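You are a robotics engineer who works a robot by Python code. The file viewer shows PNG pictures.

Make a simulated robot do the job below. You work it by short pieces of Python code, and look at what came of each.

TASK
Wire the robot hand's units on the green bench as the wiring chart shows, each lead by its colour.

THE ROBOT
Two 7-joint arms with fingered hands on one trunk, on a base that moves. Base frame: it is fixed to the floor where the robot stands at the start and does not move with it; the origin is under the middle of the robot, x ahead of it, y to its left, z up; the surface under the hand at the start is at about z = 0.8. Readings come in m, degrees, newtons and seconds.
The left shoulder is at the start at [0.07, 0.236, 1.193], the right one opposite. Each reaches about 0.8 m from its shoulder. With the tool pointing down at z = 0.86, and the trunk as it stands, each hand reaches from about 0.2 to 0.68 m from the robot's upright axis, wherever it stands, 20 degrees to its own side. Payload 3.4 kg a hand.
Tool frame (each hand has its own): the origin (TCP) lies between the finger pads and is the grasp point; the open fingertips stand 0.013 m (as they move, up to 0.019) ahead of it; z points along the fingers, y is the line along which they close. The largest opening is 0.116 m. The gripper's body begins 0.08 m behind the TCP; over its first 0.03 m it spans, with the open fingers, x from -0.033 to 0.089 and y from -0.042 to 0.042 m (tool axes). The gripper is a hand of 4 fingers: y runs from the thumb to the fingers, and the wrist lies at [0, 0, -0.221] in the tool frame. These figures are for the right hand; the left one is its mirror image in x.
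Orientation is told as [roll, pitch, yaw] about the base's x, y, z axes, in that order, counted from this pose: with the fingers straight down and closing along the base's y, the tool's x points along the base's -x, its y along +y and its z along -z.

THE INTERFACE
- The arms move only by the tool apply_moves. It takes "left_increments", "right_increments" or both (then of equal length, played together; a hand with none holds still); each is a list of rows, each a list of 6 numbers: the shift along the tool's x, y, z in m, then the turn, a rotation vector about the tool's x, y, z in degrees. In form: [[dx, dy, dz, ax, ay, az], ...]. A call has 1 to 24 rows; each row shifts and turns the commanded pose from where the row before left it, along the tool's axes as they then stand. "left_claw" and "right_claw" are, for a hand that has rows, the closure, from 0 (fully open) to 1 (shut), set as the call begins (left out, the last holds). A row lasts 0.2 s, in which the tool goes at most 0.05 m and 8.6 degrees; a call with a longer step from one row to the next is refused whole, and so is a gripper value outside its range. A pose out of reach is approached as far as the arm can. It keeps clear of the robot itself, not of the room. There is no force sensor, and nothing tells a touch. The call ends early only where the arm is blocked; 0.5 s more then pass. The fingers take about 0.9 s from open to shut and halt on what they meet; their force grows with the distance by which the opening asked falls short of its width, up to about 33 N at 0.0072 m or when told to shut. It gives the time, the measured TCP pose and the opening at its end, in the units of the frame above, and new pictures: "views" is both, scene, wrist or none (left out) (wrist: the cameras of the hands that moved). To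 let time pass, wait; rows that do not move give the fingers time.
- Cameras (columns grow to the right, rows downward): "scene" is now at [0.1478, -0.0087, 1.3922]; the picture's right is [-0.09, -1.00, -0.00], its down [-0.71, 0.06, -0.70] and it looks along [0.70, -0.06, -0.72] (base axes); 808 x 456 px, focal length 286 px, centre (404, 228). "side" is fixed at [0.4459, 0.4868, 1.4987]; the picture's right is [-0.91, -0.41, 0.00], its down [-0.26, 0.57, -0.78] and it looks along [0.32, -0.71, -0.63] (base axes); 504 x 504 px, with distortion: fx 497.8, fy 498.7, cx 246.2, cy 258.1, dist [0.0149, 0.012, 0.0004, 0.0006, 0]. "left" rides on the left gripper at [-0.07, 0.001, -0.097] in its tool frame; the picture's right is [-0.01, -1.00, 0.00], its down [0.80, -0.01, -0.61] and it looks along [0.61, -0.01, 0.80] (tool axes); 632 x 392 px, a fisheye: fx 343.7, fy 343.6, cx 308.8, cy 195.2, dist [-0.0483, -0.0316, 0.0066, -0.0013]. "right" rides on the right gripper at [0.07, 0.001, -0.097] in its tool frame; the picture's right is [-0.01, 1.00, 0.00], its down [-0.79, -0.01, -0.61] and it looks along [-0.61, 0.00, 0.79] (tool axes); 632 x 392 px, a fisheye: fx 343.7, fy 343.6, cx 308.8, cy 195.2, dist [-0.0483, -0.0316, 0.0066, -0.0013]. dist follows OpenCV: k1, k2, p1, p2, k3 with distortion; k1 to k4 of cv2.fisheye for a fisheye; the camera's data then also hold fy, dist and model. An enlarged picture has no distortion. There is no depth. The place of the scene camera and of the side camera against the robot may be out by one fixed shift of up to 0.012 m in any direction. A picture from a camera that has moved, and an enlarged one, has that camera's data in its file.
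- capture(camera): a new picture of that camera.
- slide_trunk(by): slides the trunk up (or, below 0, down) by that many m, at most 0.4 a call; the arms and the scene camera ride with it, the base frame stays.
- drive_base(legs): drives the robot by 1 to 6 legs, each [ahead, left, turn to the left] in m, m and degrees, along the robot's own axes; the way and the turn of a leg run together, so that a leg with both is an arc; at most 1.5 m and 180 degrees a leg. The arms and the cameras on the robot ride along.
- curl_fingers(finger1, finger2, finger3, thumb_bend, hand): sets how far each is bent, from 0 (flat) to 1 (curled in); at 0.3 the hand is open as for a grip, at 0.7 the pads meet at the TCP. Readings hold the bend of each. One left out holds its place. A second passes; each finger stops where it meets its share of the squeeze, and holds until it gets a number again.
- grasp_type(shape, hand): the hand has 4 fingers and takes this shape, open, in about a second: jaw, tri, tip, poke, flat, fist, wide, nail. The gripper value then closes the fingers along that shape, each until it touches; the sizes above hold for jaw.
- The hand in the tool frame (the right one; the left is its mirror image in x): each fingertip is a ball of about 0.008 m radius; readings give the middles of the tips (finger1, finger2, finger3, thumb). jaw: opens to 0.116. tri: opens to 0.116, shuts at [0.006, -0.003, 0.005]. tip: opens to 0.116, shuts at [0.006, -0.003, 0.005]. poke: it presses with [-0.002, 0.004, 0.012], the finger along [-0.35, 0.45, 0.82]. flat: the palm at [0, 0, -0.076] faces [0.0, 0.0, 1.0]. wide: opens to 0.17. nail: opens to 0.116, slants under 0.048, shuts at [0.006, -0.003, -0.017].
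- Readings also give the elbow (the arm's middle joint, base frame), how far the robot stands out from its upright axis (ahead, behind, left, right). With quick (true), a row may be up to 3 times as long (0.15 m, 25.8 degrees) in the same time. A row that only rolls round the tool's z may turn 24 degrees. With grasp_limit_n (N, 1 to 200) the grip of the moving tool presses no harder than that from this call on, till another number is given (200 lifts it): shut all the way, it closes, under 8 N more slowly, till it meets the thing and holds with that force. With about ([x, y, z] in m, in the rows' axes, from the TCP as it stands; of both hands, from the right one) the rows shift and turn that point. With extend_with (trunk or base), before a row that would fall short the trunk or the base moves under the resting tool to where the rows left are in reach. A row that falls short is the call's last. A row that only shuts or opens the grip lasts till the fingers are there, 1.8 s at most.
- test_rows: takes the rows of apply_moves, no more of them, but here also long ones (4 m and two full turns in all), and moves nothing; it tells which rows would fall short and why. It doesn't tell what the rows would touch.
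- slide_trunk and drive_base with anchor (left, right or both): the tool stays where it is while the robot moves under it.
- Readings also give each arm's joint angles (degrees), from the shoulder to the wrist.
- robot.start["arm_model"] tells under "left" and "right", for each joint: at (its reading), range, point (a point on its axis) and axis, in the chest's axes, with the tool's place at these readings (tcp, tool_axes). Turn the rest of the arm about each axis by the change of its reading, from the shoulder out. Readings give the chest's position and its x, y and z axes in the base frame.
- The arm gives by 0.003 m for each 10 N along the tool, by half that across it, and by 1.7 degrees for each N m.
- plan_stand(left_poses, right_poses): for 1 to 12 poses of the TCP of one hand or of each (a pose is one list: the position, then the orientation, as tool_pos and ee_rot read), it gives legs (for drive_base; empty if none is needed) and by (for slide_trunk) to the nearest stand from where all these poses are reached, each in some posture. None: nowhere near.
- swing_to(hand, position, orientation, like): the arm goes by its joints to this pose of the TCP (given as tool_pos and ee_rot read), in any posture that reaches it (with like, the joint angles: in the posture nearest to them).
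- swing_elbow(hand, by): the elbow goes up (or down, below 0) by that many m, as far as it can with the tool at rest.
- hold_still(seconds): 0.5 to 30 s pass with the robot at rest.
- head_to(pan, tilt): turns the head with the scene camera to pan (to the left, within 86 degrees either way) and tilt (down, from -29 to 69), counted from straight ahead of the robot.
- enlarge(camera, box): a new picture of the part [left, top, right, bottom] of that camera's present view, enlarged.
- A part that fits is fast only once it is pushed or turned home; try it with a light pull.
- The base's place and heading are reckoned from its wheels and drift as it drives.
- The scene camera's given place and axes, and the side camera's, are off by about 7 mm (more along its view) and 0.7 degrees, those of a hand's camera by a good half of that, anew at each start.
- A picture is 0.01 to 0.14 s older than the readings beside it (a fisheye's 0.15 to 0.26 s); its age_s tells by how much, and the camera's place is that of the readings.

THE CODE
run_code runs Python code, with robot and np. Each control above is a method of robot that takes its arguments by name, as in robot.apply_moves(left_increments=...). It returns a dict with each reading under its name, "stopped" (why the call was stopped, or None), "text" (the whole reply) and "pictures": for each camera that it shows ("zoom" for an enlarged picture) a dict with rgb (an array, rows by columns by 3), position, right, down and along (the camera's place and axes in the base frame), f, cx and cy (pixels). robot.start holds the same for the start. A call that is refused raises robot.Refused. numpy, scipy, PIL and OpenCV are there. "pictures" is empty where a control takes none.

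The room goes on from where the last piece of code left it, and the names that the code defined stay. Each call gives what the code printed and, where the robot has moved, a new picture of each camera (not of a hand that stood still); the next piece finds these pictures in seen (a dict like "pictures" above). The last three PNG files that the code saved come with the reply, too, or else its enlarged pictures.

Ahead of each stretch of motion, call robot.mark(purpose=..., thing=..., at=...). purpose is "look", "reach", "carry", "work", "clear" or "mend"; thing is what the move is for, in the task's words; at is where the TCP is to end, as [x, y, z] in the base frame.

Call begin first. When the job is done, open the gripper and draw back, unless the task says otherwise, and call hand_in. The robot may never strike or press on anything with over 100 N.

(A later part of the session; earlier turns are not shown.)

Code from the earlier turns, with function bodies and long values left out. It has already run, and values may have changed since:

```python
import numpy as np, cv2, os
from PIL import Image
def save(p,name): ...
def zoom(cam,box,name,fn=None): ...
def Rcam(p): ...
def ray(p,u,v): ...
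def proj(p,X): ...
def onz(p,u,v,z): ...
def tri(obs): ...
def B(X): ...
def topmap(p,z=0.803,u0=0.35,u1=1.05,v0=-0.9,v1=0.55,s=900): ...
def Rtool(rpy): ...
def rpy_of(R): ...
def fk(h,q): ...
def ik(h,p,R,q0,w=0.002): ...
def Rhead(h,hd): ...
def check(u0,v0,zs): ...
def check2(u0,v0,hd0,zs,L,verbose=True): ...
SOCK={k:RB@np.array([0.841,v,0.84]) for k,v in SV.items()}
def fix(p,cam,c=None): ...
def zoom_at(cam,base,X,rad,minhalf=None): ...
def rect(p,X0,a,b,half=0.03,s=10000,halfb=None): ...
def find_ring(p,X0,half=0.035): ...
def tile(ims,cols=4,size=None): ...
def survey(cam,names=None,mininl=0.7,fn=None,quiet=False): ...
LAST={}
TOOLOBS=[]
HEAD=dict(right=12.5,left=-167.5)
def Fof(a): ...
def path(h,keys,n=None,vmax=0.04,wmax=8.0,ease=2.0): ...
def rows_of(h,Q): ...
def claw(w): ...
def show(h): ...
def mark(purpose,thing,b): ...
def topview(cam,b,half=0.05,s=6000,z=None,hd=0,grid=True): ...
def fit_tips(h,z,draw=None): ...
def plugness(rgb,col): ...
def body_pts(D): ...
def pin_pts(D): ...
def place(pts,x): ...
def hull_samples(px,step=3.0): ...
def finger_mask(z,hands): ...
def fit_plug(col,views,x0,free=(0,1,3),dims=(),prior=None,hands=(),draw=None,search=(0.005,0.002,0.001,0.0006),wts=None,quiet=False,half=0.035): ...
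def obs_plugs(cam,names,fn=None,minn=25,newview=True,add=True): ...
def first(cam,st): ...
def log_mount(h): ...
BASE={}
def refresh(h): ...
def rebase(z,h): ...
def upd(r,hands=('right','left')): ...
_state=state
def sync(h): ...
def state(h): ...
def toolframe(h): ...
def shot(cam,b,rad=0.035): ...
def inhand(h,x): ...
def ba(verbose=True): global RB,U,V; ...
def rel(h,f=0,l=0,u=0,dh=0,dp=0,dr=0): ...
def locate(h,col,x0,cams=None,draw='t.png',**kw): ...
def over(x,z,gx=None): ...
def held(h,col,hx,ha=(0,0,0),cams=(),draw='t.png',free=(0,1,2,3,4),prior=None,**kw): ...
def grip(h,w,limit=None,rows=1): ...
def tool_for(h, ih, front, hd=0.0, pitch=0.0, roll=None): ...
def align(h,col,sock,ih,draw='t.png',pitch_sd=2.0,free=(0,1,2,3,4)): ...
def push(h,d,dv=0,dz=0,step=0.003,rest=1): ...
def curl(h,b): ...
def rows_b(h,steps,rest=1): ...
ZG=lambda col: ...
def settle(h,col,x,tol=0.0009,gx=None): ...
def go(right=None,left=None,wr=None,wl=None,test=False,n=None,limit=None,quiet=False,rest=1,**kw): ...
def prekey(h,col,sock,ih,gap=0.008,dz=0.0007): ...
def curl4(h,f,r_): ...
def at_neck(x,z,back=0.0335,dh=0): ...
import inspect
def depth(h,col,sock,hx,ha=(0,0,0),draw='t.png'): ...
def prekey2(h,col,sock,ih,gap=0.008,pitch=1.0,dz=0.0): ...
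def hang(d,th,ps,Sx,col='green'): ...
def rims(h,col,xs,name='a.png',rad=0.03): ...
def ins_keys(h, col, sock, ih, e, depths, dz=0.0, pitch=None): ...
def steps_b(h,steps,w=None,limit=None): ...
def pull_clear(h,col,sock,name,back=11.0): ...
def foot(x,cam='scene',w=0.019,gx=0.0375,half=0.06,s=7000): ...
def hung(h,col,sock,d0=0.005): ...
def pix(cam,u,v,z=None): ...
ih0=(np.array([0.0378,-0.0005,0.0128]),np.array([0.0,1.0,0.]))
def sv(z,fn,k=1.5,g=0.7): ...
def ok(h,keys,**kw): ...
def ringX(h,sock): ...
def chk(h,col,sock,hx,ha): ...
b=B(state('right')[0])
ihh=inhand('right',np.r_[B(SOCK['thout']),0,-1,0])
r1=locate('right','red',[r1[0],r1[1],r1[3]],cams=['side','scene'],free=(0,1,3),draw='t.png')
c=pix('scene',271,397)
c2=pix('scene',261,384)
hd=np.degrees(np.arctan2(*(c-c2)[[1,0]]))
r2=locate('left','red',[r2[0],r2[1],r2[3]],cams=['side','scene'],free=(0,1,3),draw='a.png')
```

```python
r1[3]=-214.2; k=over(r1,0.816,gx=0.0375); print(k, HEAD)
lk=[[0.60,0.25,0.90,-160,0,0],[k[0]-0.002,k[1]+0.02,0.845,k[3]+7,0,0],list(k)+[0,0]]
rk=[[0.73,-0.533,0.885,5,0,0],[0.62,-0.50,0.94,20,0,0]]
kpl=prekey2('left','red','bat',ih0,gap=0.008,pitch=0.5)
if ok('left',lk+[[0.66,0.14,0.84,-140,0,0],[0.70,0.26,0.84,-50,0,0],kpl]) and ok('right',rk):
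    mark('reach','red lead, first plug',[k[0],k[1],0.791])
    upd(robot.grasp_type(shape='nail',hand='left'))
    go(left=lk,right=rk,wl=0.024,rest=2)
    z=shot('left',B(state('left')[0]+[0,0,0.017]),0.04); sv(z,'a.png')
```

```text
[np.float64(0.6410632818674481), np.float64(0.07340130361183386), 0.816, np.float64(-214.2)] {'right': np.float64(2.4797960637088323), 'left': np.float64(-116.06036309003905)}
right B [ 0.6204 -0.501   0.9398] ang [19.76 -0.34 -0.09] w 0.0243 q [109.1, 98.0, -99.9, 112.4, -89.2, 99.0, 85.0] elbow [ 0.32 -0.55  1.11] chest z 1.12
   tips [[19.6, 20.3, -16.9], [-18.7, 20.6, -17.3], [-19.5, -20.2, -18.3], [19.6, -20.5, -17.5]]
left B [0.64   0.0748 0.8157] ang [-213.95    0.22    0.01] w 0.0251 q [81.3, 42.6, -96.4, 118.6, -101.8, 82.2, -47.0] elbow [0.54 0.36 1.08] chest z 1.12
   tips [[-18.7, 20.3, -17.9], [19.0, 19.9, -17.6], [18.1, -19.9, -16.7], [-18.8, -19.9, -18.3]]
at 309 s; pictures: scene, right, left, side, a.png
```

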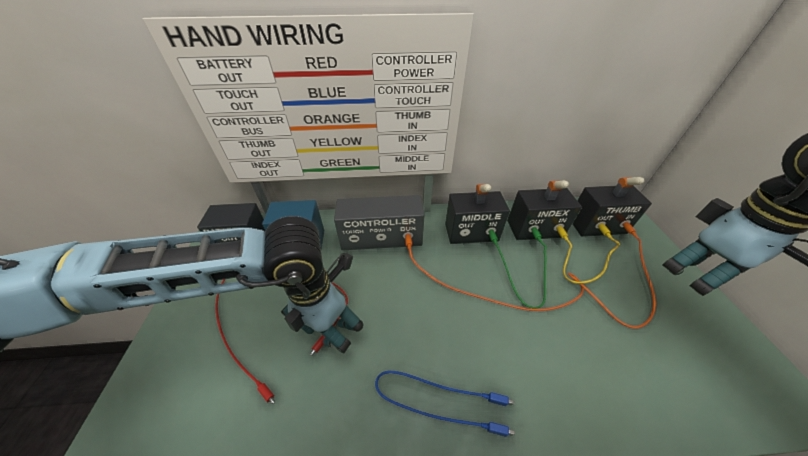

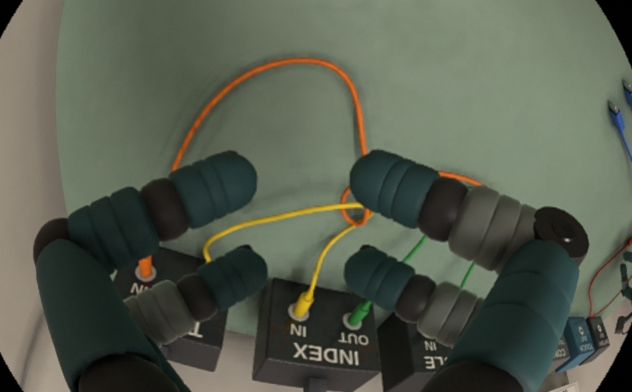

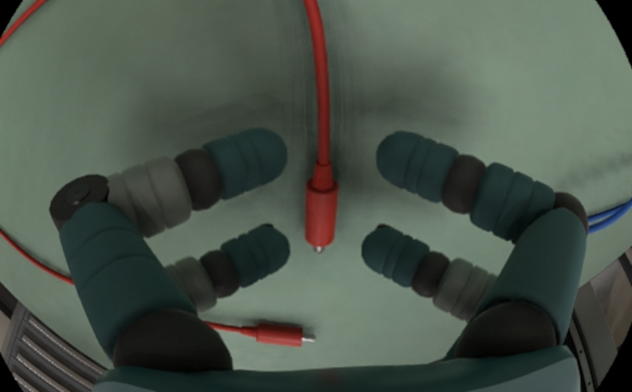

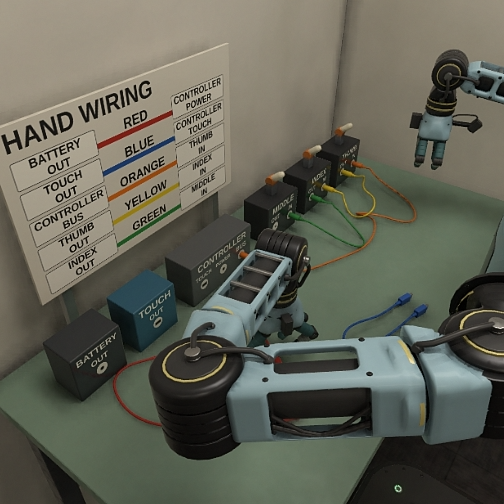

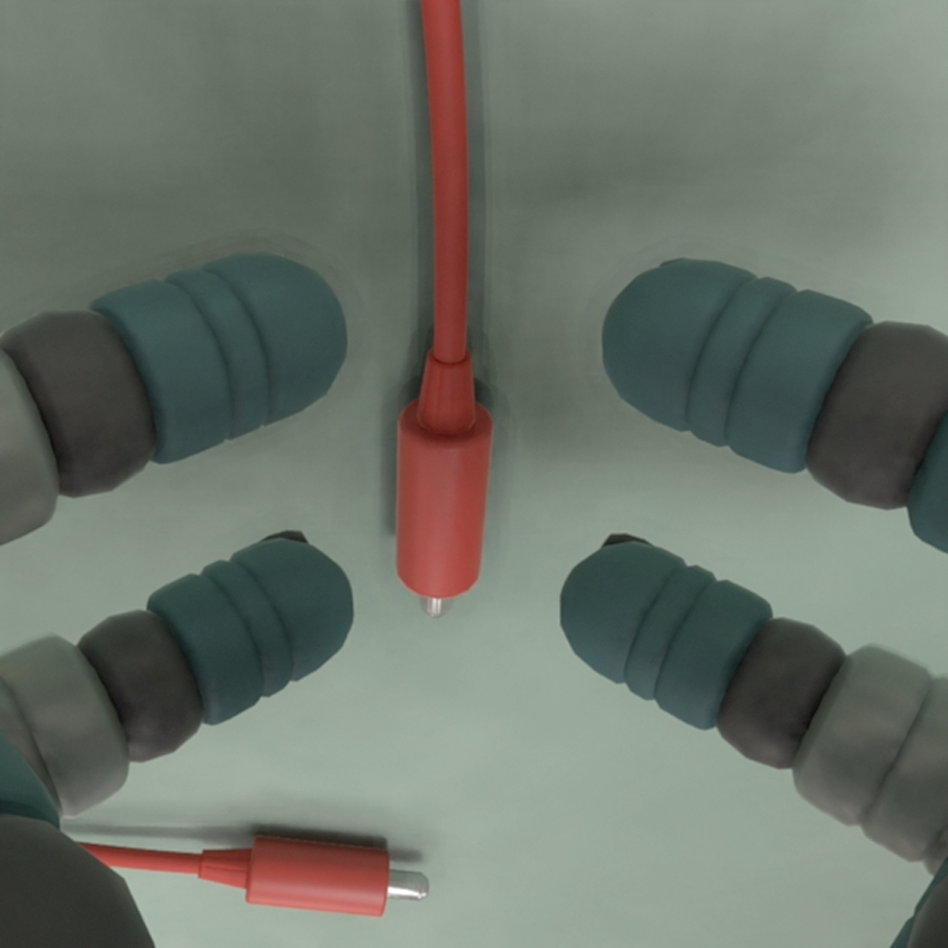

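```python
src=inspect.getsource(fit_tips).replace("[0,np.sign(t[1])*0.005,-0.009]","[0,np.sign(t[1])*0.009,-0.005]").replace("def fit_tips","def fit_tips_n").replace("np.linspace(-80,80,65)","np.linspace(-70,70,65)")
exec(src)
res={}
for h in ('left','right'):
    sync(h); base=rebase(BASE[h],h); z=rebase(zoom_at(h,base,state(h)[0]+[0,0,0.017],0.04),h)
    res[h]=fit_tips_n(h,z,draw={'left':'a.png','right':'b.png'}[h])
```

```text
tip [-0.0187  0.0203 -0.0179] r mm 7.86 seen-read (tool) mm [ 1.41 -0.96 -0.66] inl 1.0
tip [ 0.019   0.0199 -0.0176] r mm 8.00 seen-read (tool) mm [ 1.31 -0.34 -1.29] inl 0.86
tip [ 0.0181 -0.0199 -0.0167] r mm 8.03 seen-read (tool) mm [ 1.81 -1.48 -2.32] inl 0.8
tip [-0.0188 -0.0199 -0.0183] r mm 7.89 seen-read (tool) mm [ 1.04 -1.39 -1.05] inl 0.97
tip [ 0.0196  0.0203 -0.0169] r mm 7.92 seen-read (tool) mm [-0.74 -0.7  -0.35] inl 0.89
tip [-0.0187  0.0206 -0.0173] r mm 7.75 seen-read (tool) mm [-0.17 -0.45 -0.1 ] inl 0.8
tip [-0.0195 -0.0202 -0.0183] r mm 13.47 seen-read (tool) mm [-0.18 -5.93 -2.32] inl 0.29
tip [ 0.0196 -0.0205 -0.0175] r mm 7.88 seen-read (tool) mm [-0.4   0.01 -0.28] inl 0.89
at 309 s; pictures: a.png, b.png
```

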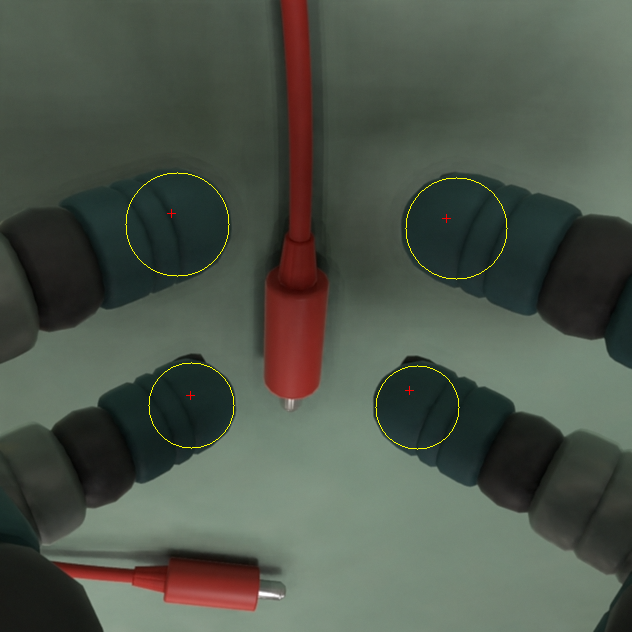

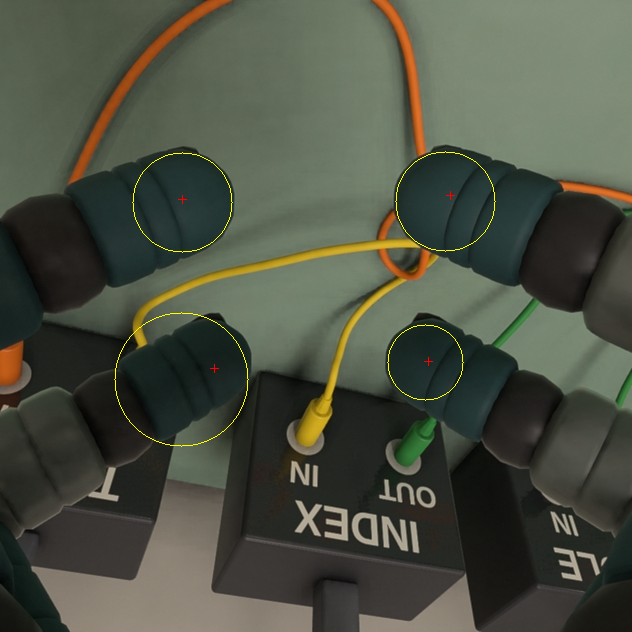

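```python
h='left'; p,R=toolframe(h); base=rebase(BASE[h],h); z=rebase(zoom_at(h,base,state(h)[0]+[0,0,0.017],0.04),h)
for t,(Pc,d,_) in zip(np.array(LAST['left_fingertips']),res['left']):
    tn=np.array([np.sign(t[0])*0.019+0.0004,np.sign(t[1])*0.020,-0.0177]); X=p+R@tn
    TOOLOBS.append(('left',(X-z['position'])@Rcam(z),d,0.0003))
survey('scene',quiet=True); survey('right',quiet=True); survey('left',quiet=True)
ba()
fit_tips_n('left',z)
r1,ih=settle('left','red',r1)
```

```text
line u 0.8383 ang -12.83 z 0.8405 table 0.8007 sd [0.0006 0.0012 0.0006] rms mm 0.05 n 136
scene [-2.1  6.6  5.1] [ 0.12 -0.33 -0.41] sd [0.6 1.  0.6] [0.09 0.06 0.05]
side [-6.  -2.5 -0.5] [0.12 0.48 0.  ] sd [1.6 1.6 1. ] [0.09 0.08 0.1 ]
left [-6.1  4.2 -0.3] [ 0.28  0.02 -0.35] sd [0.2 0.2 0.6] [0.08 0.09 0.08]
right [ 1.1 -4.6  4.6] [-0.3  -0.46 -0.18] sd [0.2 0.2 0.5] [0.06 0.05 0.05]
{'bat': 0.293, 'touch': 0.163, 'ctouch': 0.033, 'cpow': -0.0271, 'cbus': -0.0871, 'midout': -0.2172, 'midin': -0.2772, 'idxout': -0.3772, 'idxin': -0.4372, 'thout': -0.5372, 'thin': -0.5972}
view dev [0.0007 0.0006 0.0004 0.0006 0.0009 0.0007]
tip [-0.0187  0.0203 -0.0179] r mm 7.78 seen-read (tool) mm [ 0.24 -0.15 -0.12] inl 1.0
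tip [ 0.019   0.0199 -0.0176] r mm 7.95 seen-read (tool) mm [ 0.13  0.5  -0.22] inl 0.86
tip [ 0.0181 -0.0199 -0.0167] r mm 7.97 seen-read (tool) mm [ 0.88 -0.39 -1.04] inl 0.83
tip [-0.0188 -0.0199 -0.0183] r mm 7.82 seen-read (tool) mm [ 0.09 -0.18 -0.11] inl 0.95
red front [0.6093 0.0965 0.8068] ang [-214.2    0.     0. ] {} n [150] med res px 0.24
in hand [37.99 -1.23 -8.68] [-0.2  -0.22 -0.  ]
at 309 s; pictures: t.png
```

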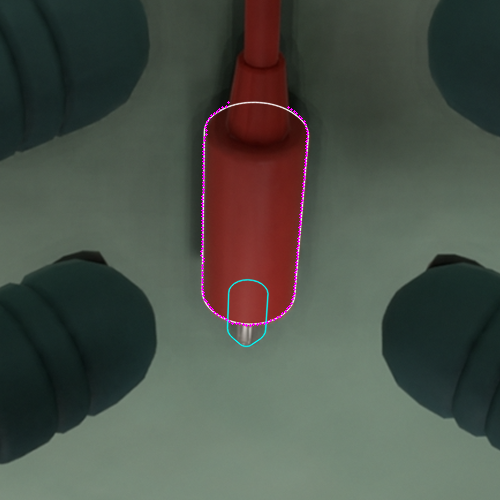

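```python
k=over(r1,0.7905,gx=0.0377)
go(left=[list(k)+[0,0]],vmax=0.009,ease=1,rest=1)
grip('left',0.0055,limit=200,rows=4)
x,ih,zs=held('left','red',np.array([0.0375,0,0.0155]),(0,0,0),prior={4:1.0})
```

```text
left B [0.6407 0.075  0.791 ] ang [-214.44   -0.09   -0.04] w 0.0252 q [79.0, 42.0, -98.2, 116.9, -104.6, 80.1, -47.8] elbow [0.54 0.36 1.07] chest z 1.1196
   tips [[-18.7, 20.3, -17.9], [19.0, 19.9, -17.6], [18.1, -19.9, -16.7], [-18.8, -19.9, -18.3]]
left B [0.641  0.0751 0.791 ] ang [-214.44   -0.09   -0.05] w 0.005 q [79.0, 42.0, -98.2, 116.9, -104.6, 80.0, -47.8] elbow [0.54 0.36 1.07] chest z 1.1196
   tips [[-19.5, 7.6, -19.8], [19.4, 11.0, -18.4], [18.8, -11.4, -17.6], [-19.2, -7.7, -20.0]]
red front [0.6108 0.0961 0.8065] ang [145.   -0.1  -0. ] {} n [71] med res px 0.29
in hand mm [36.75 -0.33 15.47] ang [-0.57  0.01 -0.  ] clock 312.1
at 313 s; pictures: scene, left, side, t.png
```

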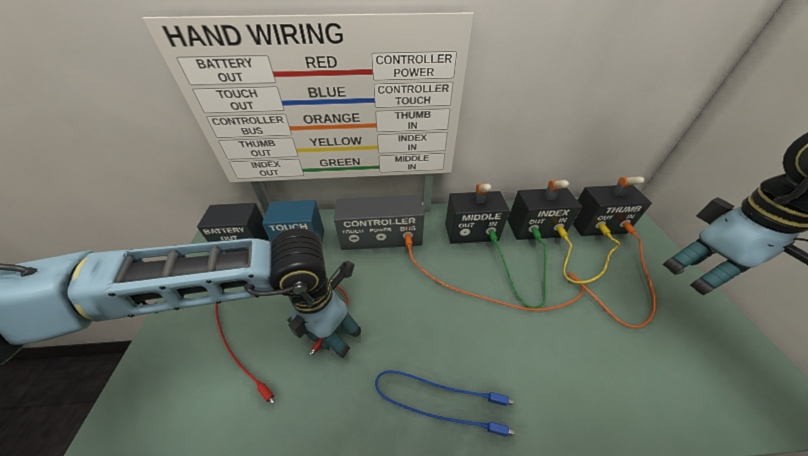

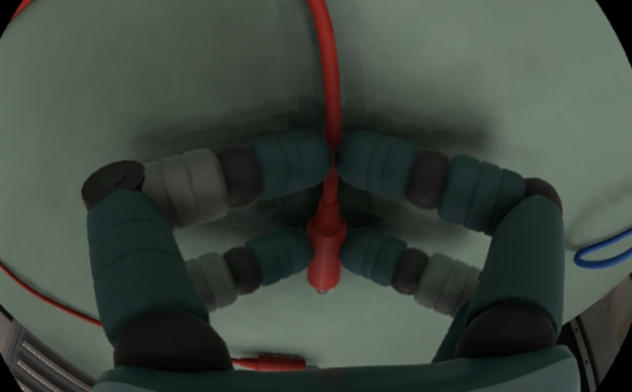

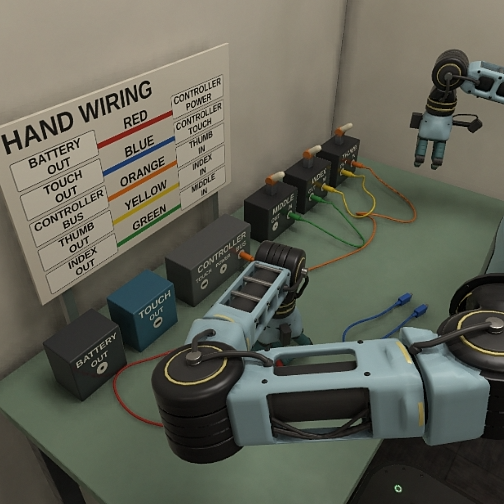

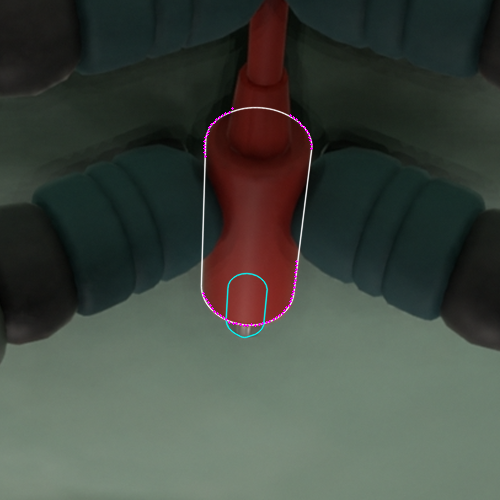

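```python
ih0=(np.array([0.0372,-0.0003,0.0128]),np.array([-0.5,1.5,0.]))
kp=prekey2('left','red','bat',ih0,gap=0.007,pitch=0.5); print(np.round(kp,4))
p,a,F=state('left'); b=B(p)
keys=[[b[0],b[1],b[2]+0.012,a[0],0,0],[b[0]+0.002,b[1]+0.008,0.823,a[0]+12,0,0],[0.652,0.14,0.836,-150,0,0],[0.672,0.22,0.836,-85,0,0],[0.72,0.283,0.833,-18,-0.5,0],kp]
if ok('left',keys):
    mark('carry','red plug to BATTERY OUT',kp)
    go(left=keys,vmax=0.012,wmax=7,ease=2,rest=2)
    e,x,ih=align('left','red','bat',ih0,pitch_sd=3.0)
    z=rims('left','red',[x])
```

```text
[ 0.7848  0.293   0.827   0.5001 -1.     -0.0087]
left B [0.7854 0.2941 0.8268] ang [ 0.14 -1.21 -0.03] w 0.0051 q [78.6, 56.3, -87.0, 83.9, -96.1, 81.7, 117.9] elbow [0.5  0.41 1.09] chest z 1.1227
   tips [[-19.7, 8.6, -18.1], [19.7, 12.5, -16.7], [19.2, -13.1, -17.2], [-19.1, -9.7, -17.8]]
red front [0.8203 0.2939 0.8421] ang [ 0.6  1.8 -0. ] {} n [85] med res px 0.40
in hand mm [35.17 -0.27 14.47] ang [0.44 2.98 0.02] clock 321.6
ring r 10.929 inl 0.82; seen-map mm plane [-0.   0.1  1.5] size [1.01 0.15 0.82]
tip - socket mm: by plane [-8.52  0.94 -0.2 ] by size [-9.53  0.89  0.49] plug heading 0.6 pitch 1.8 roll -0.0
at 322 s; pictures: scene, left, side, t.png, a.png
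```

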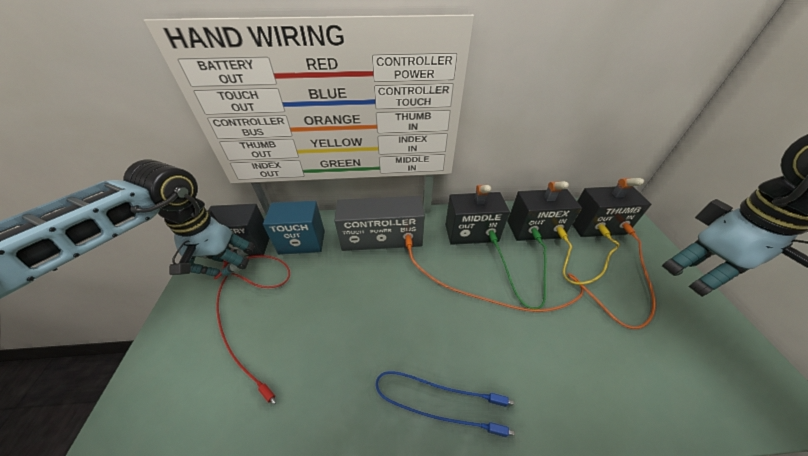

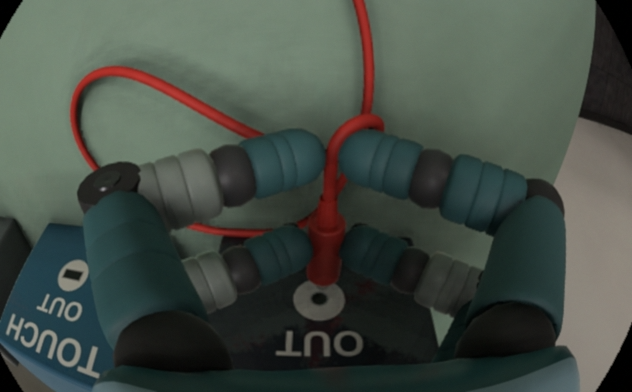

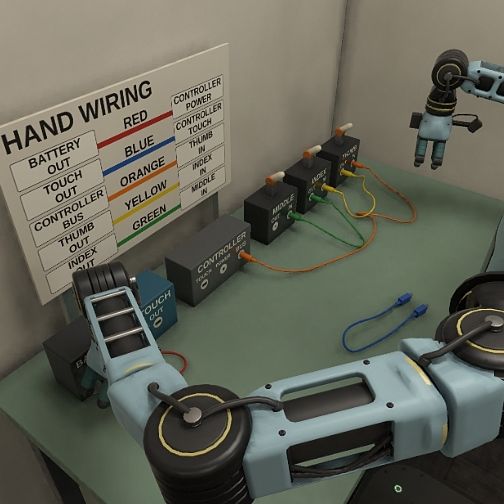

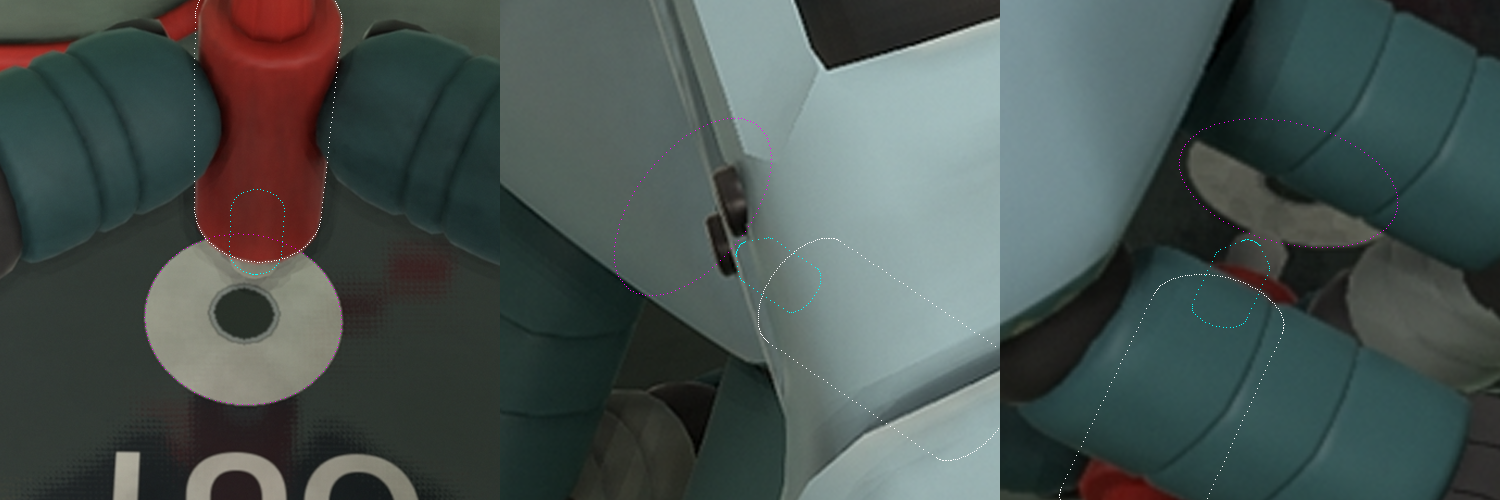

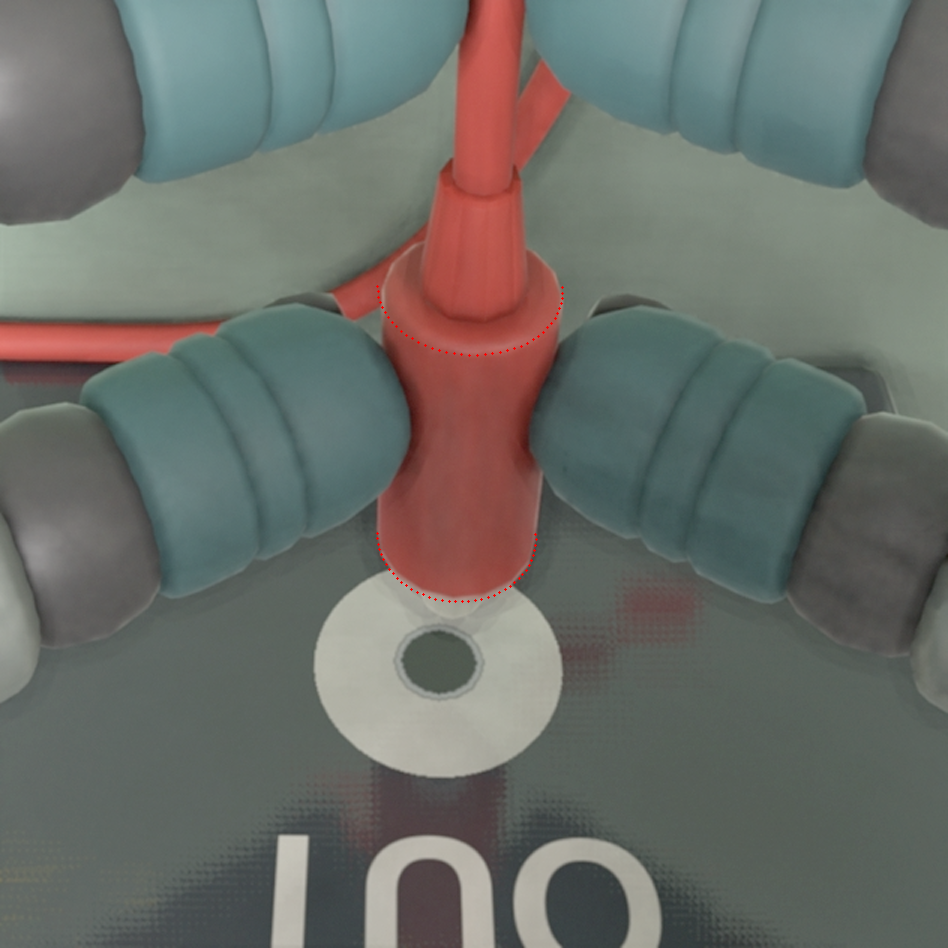

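```python
e2=np.array([-0.0083,0.0009,-0.0003])
ks=ins_keys('left','red','bat',ih,e2,[-0.004,-0.001],pitch=0.7); print(np.round(ks,4))
mark('work','red plug into BATTERY OUT',np.array(ks[-1][:3])+[0.005,0,0])
go(left=ks,vmax=0.003,wmax=1.0,ease=0.5,rest=2)
e,x,ih=align('left','red','bat',ih,pitch_sd=2.0)
z=rims('left','red',[x])
```

```text
[[ 0.79    0.2937  0.8263 -0.4411 -2.2782  0.0175]
 [ 0.793   0.2937  0.8263 -0.4411 -2.2782  0.0175]]
left B [0.7933 0.2934 0.8251] ang [-0.3  -1.94 -0.13] w 0.0051 q [78.6, 55.3, -86.9, 82.3, -96.4, 81.0, 116.8] elbow [0.5  0.4  1.09] chest z 1.1227
   tips [[-18.9, 10.5, -18.1], [18.8, 10.0, -17.2], [18.8, -10.7, -18.2], [-19.1, -9.7, -17.8]]
red front [0.828  0.293  0.8408] ang [ 0.1  1.  -0.1] {} n [0] med res px 0.00
in hand mm [35.17 -0.27 14.47] ang [0.44 2.98 0.02] clock 323.2
ring r 11.019 inl 0.94; seen-map mm plane [-0.   -0.12 -0.07] size [ 0.01 -0.12 -0.07]
tip - socket mm: by plane [-0.79  0.09  0.2 ] by size [-0.79  0.09  0.2 ] plug heading 0.1 pitch 1.0 roll -0.1
at 323 s; pictures: scene, left, side, t.png, a.png
```

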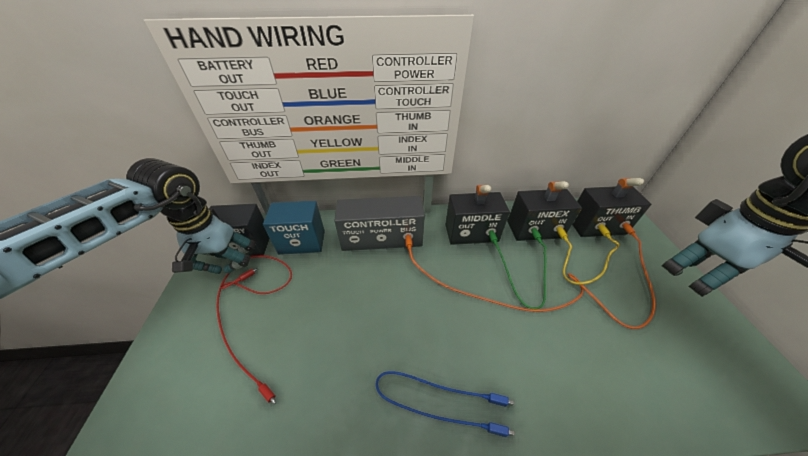

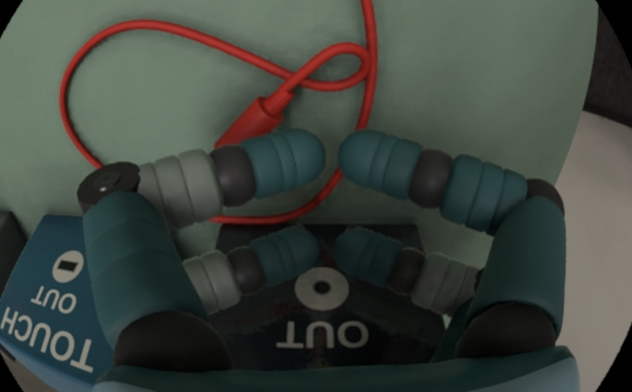

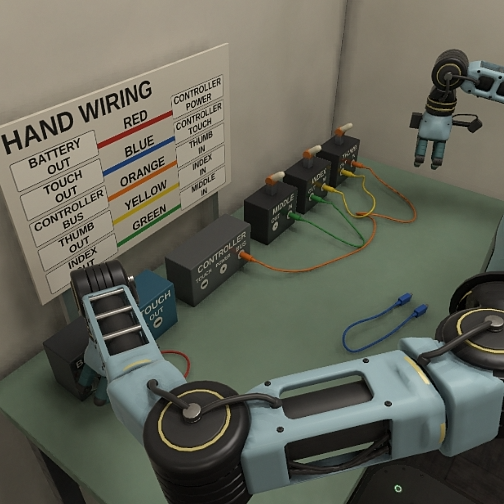

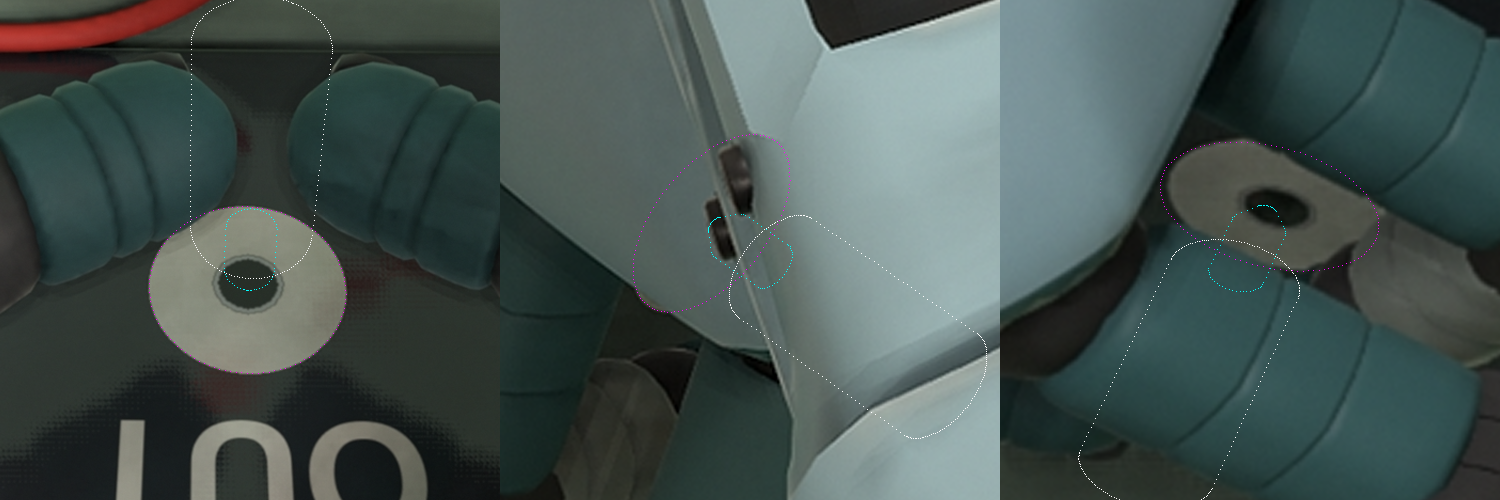

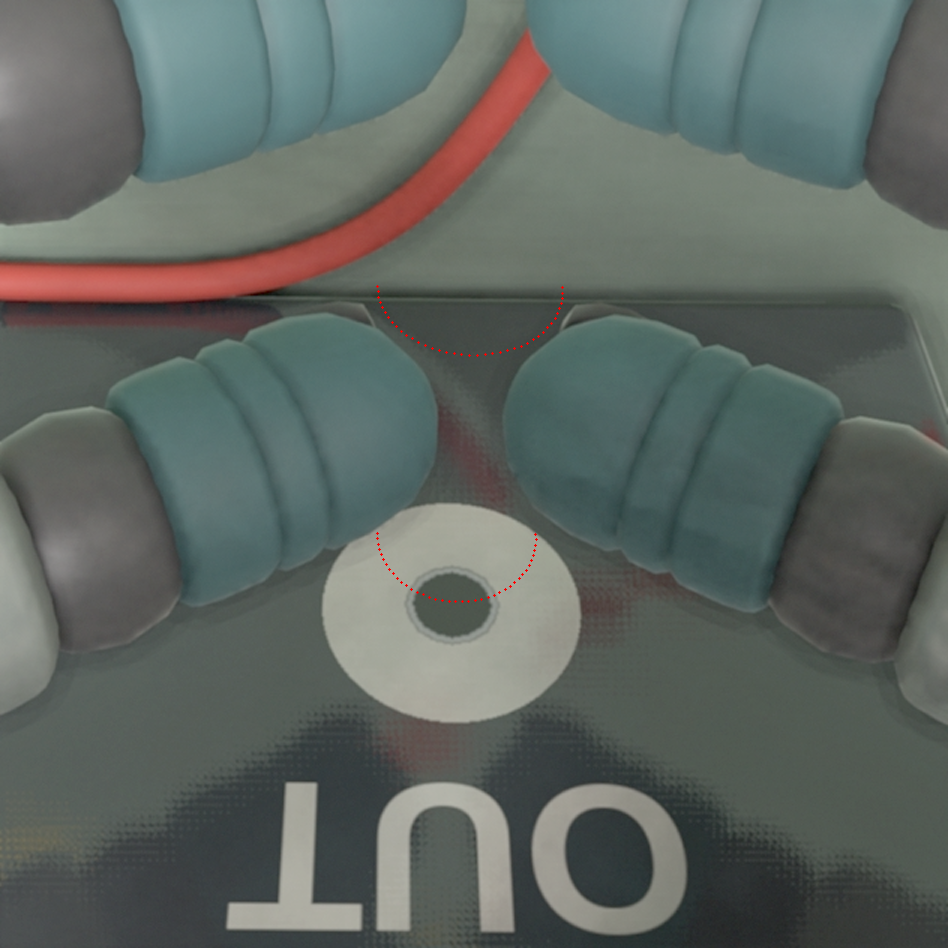

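```python
c=pix('scene',254,271); c2=pix('scene',241,279); hd=np.degrees(np.arctan2(*(c-c2)[[1,0]])); print(c,hd)
r1=locate('left','red',[c[0],c[1],hd],cams=['scene','left'],free=(0,1,3),draw=None)
r1=locate('left','red',[r1[0],r1[1],r1[3]],cams=['scene','left'],free=(0,1,3),draw='t.png')
Image.fromarray(np.hstack([foot(r1,'scene',w=0.022,half=0.08,s=5500),foot(r1,'left',w=0.022,half=0.08,s=5500)])).save('a.png'); print(over(r1,0.79,gx=0.0375))
```

```text
[0.7924 0.2496 0.8072] -48.306397786007146
red front [0.7958 0.2534 0.8072] ang [-43.9   0.    0. ] {} n [54, 79] med res px 0.73
red front [0.7958 0.2535 0.8072] ang [-43.8   0.    0. ] {} n [55, 82] med res px 0.77
[np.float64(0.7687000067141575), np.float64(0.27942098686686434), 0.79, np.float64(-43.80094124974911)]
at 323 s; pictures: t.png, a.png
```

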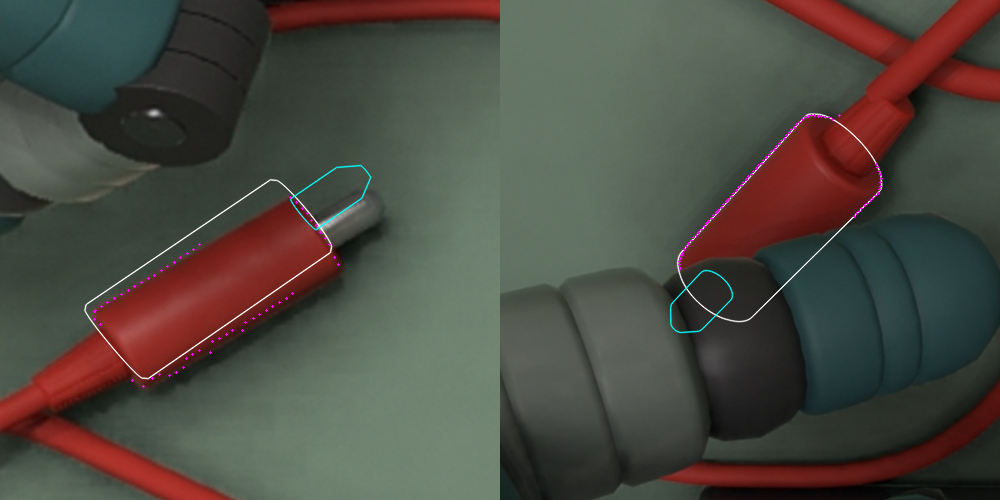

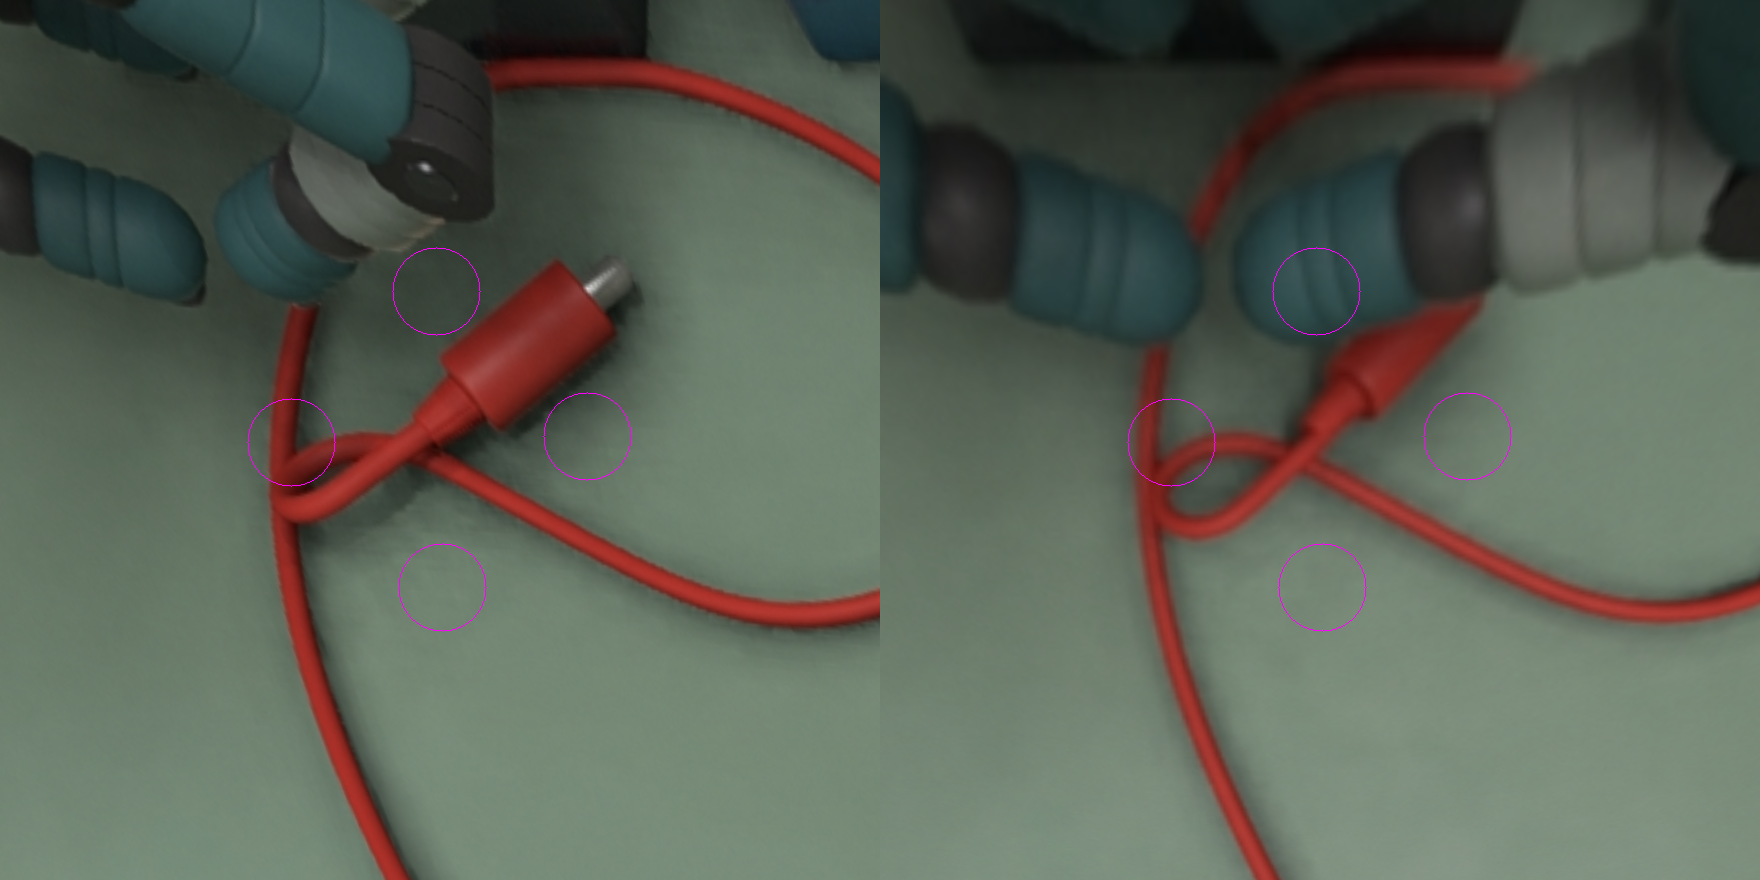

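```python
h='left'; p,a,F=state(h)
zl=shot(h,B(p+F@[-0.03,-0.055,0.04]),0.03); zs_=shot('scene',B(p+F@[-0.03,-0.055,0.04]),0.03)
sv(zl,'a.png',1); sv(zs_,'b.png',1)
zc=shot(h,[0.765,0.29,0.81],0.035); sv(zc,'c.png',1)
```

```text
at 323 s; pictures: a.png, b.png, c.png
```

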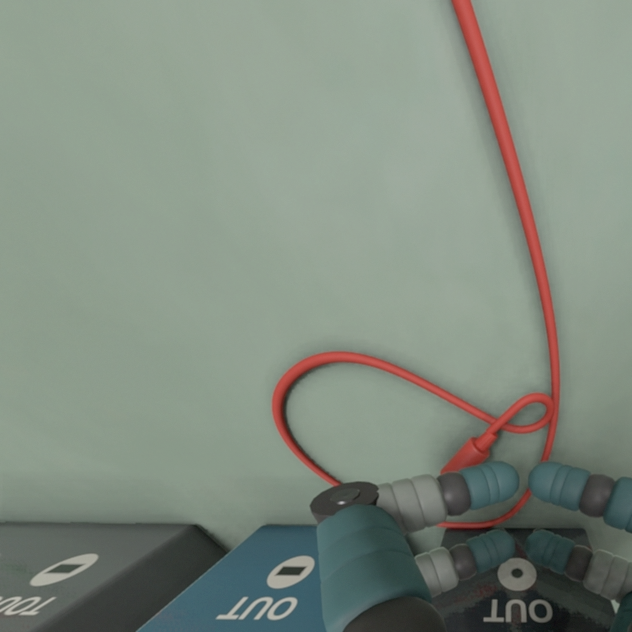

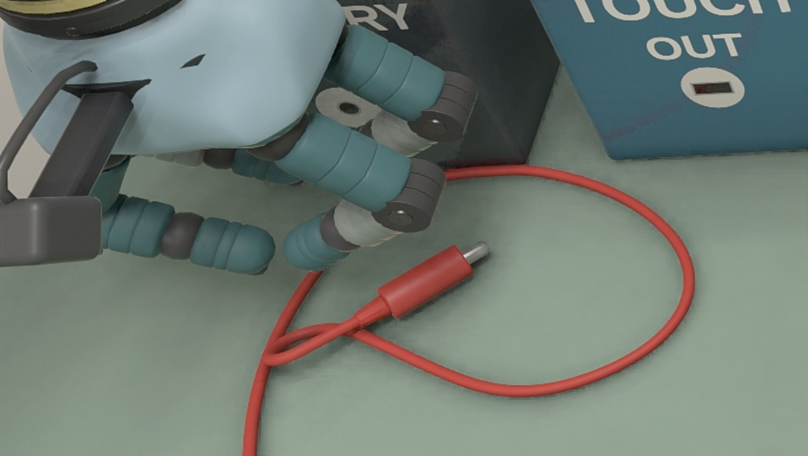

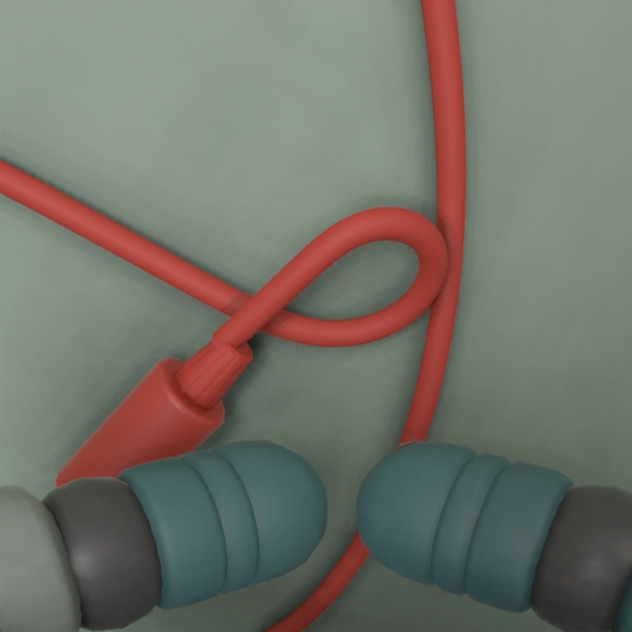

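```python
X,rs=tri([(zl,343,496),(zs_,402,214)]); print('hub in hand',((X-p)@F*1000).round(1),rs*1000)
X2,_=tri([(zl,343,496),(zs_,402,214)])
# knuckle radius from the scene picture
print('knuckle radius mm',27/zs_['f']*((X-zs_['position'])@zs_['along'])*1000)
X,rs=tri([(zc,390,222),(zs_,277,359)]); print('curl top',B(X),rs*1000)
X,rs=tri([(zc,232,345),(zs_,360,320)]); print('relief end',B(X),rs*1000)
zs2=[shot('scene',[0.787,0.262,0.808],0.04)]
xs_,D,ims=fit_plug('red',zs2,np.r_[0.7945,0.252,0.8072,-46,0,0],free=(0,1,3),draw=None)
zs2=[shot('left',[0.787,0.262,0.808],0.04)]
xl_,D,ims=fit_plug('red',zs2,np.r_[0.7955,0.2535,0.8072,-45,0,0],free=(0,1,3),hands=['left'],draw='t.png')
```

```text
hub in hand [-27.4 -53.8  43.9] [0.5449 0.5449]
knuckle radius mm 8.74943607882033
curl top [0.751  0.2996 0.8111] [0.2303 0.2303]
relief end [0.7683 0.2789 0.8075] [0.3635 0.3635]
red front [0.7921 0.2503 0.8072] ang [-50.   0.   0.] {} n [77] med res px 0.24
red front [0.7958 0.2534 0.8072] ang [-43.9   0.    0. ] {} n [82] med res px 0.25
at 323 s; pictures: t.png
```

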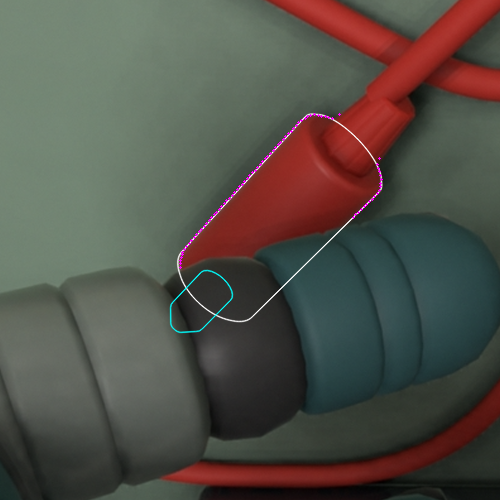

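```python
zs2=[shot('scene',[0.787,0.262,0.808],0.04),shot('left',[0.787,0.262,0.808],0.04)]
xr,D,ims=fit_plug('red',zs2,np.r_[0.794,0.252,0.806,-47,3,0],free=(0,1,2,3,4),hands=['left'],draw='t.png')
```

```text
red front [0.7966 0.2541 0.8009] ang [-42.   11.2   0. ] {} n [76, 78] med res px 1.01
at 323 s; pictures: t.png
```

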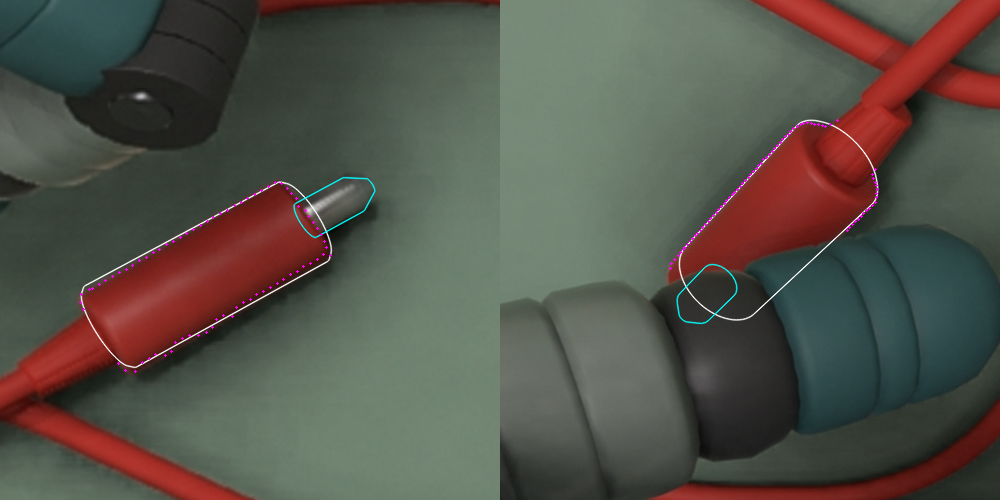

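```python
upd(robot.hold_still(seconds=1.0))
c=[0.785,0.26,0.808]
zs_=shot('scene',c,0.05); sv(zs_,'a.png',1.3)
xs_,D,ims=fit_plug('red',[zs_],np.r_[0.7915,0.2495,0.8072,-51,0,0],free=(0,1,3),draw=None,search=(0.008,0.005,0.003,0.002,0.001,0.0006))
xl_,D,ims=fit_plug('red',[shot('left',c,0.04)],xs_,free=(0,1,3),hands=['left'],draw='t.png')
```

```text
red front [0.7921 0.2503 0.8072] ang [-50.   0.   0.] {} n [76] med res px 0.30
red front [0.7926 0.251  0.8072] ang [-47.5   0.    0. ] {} n [100] med res px 0.27
at 324 s; pictures: scene, side, a.png, t.png
```

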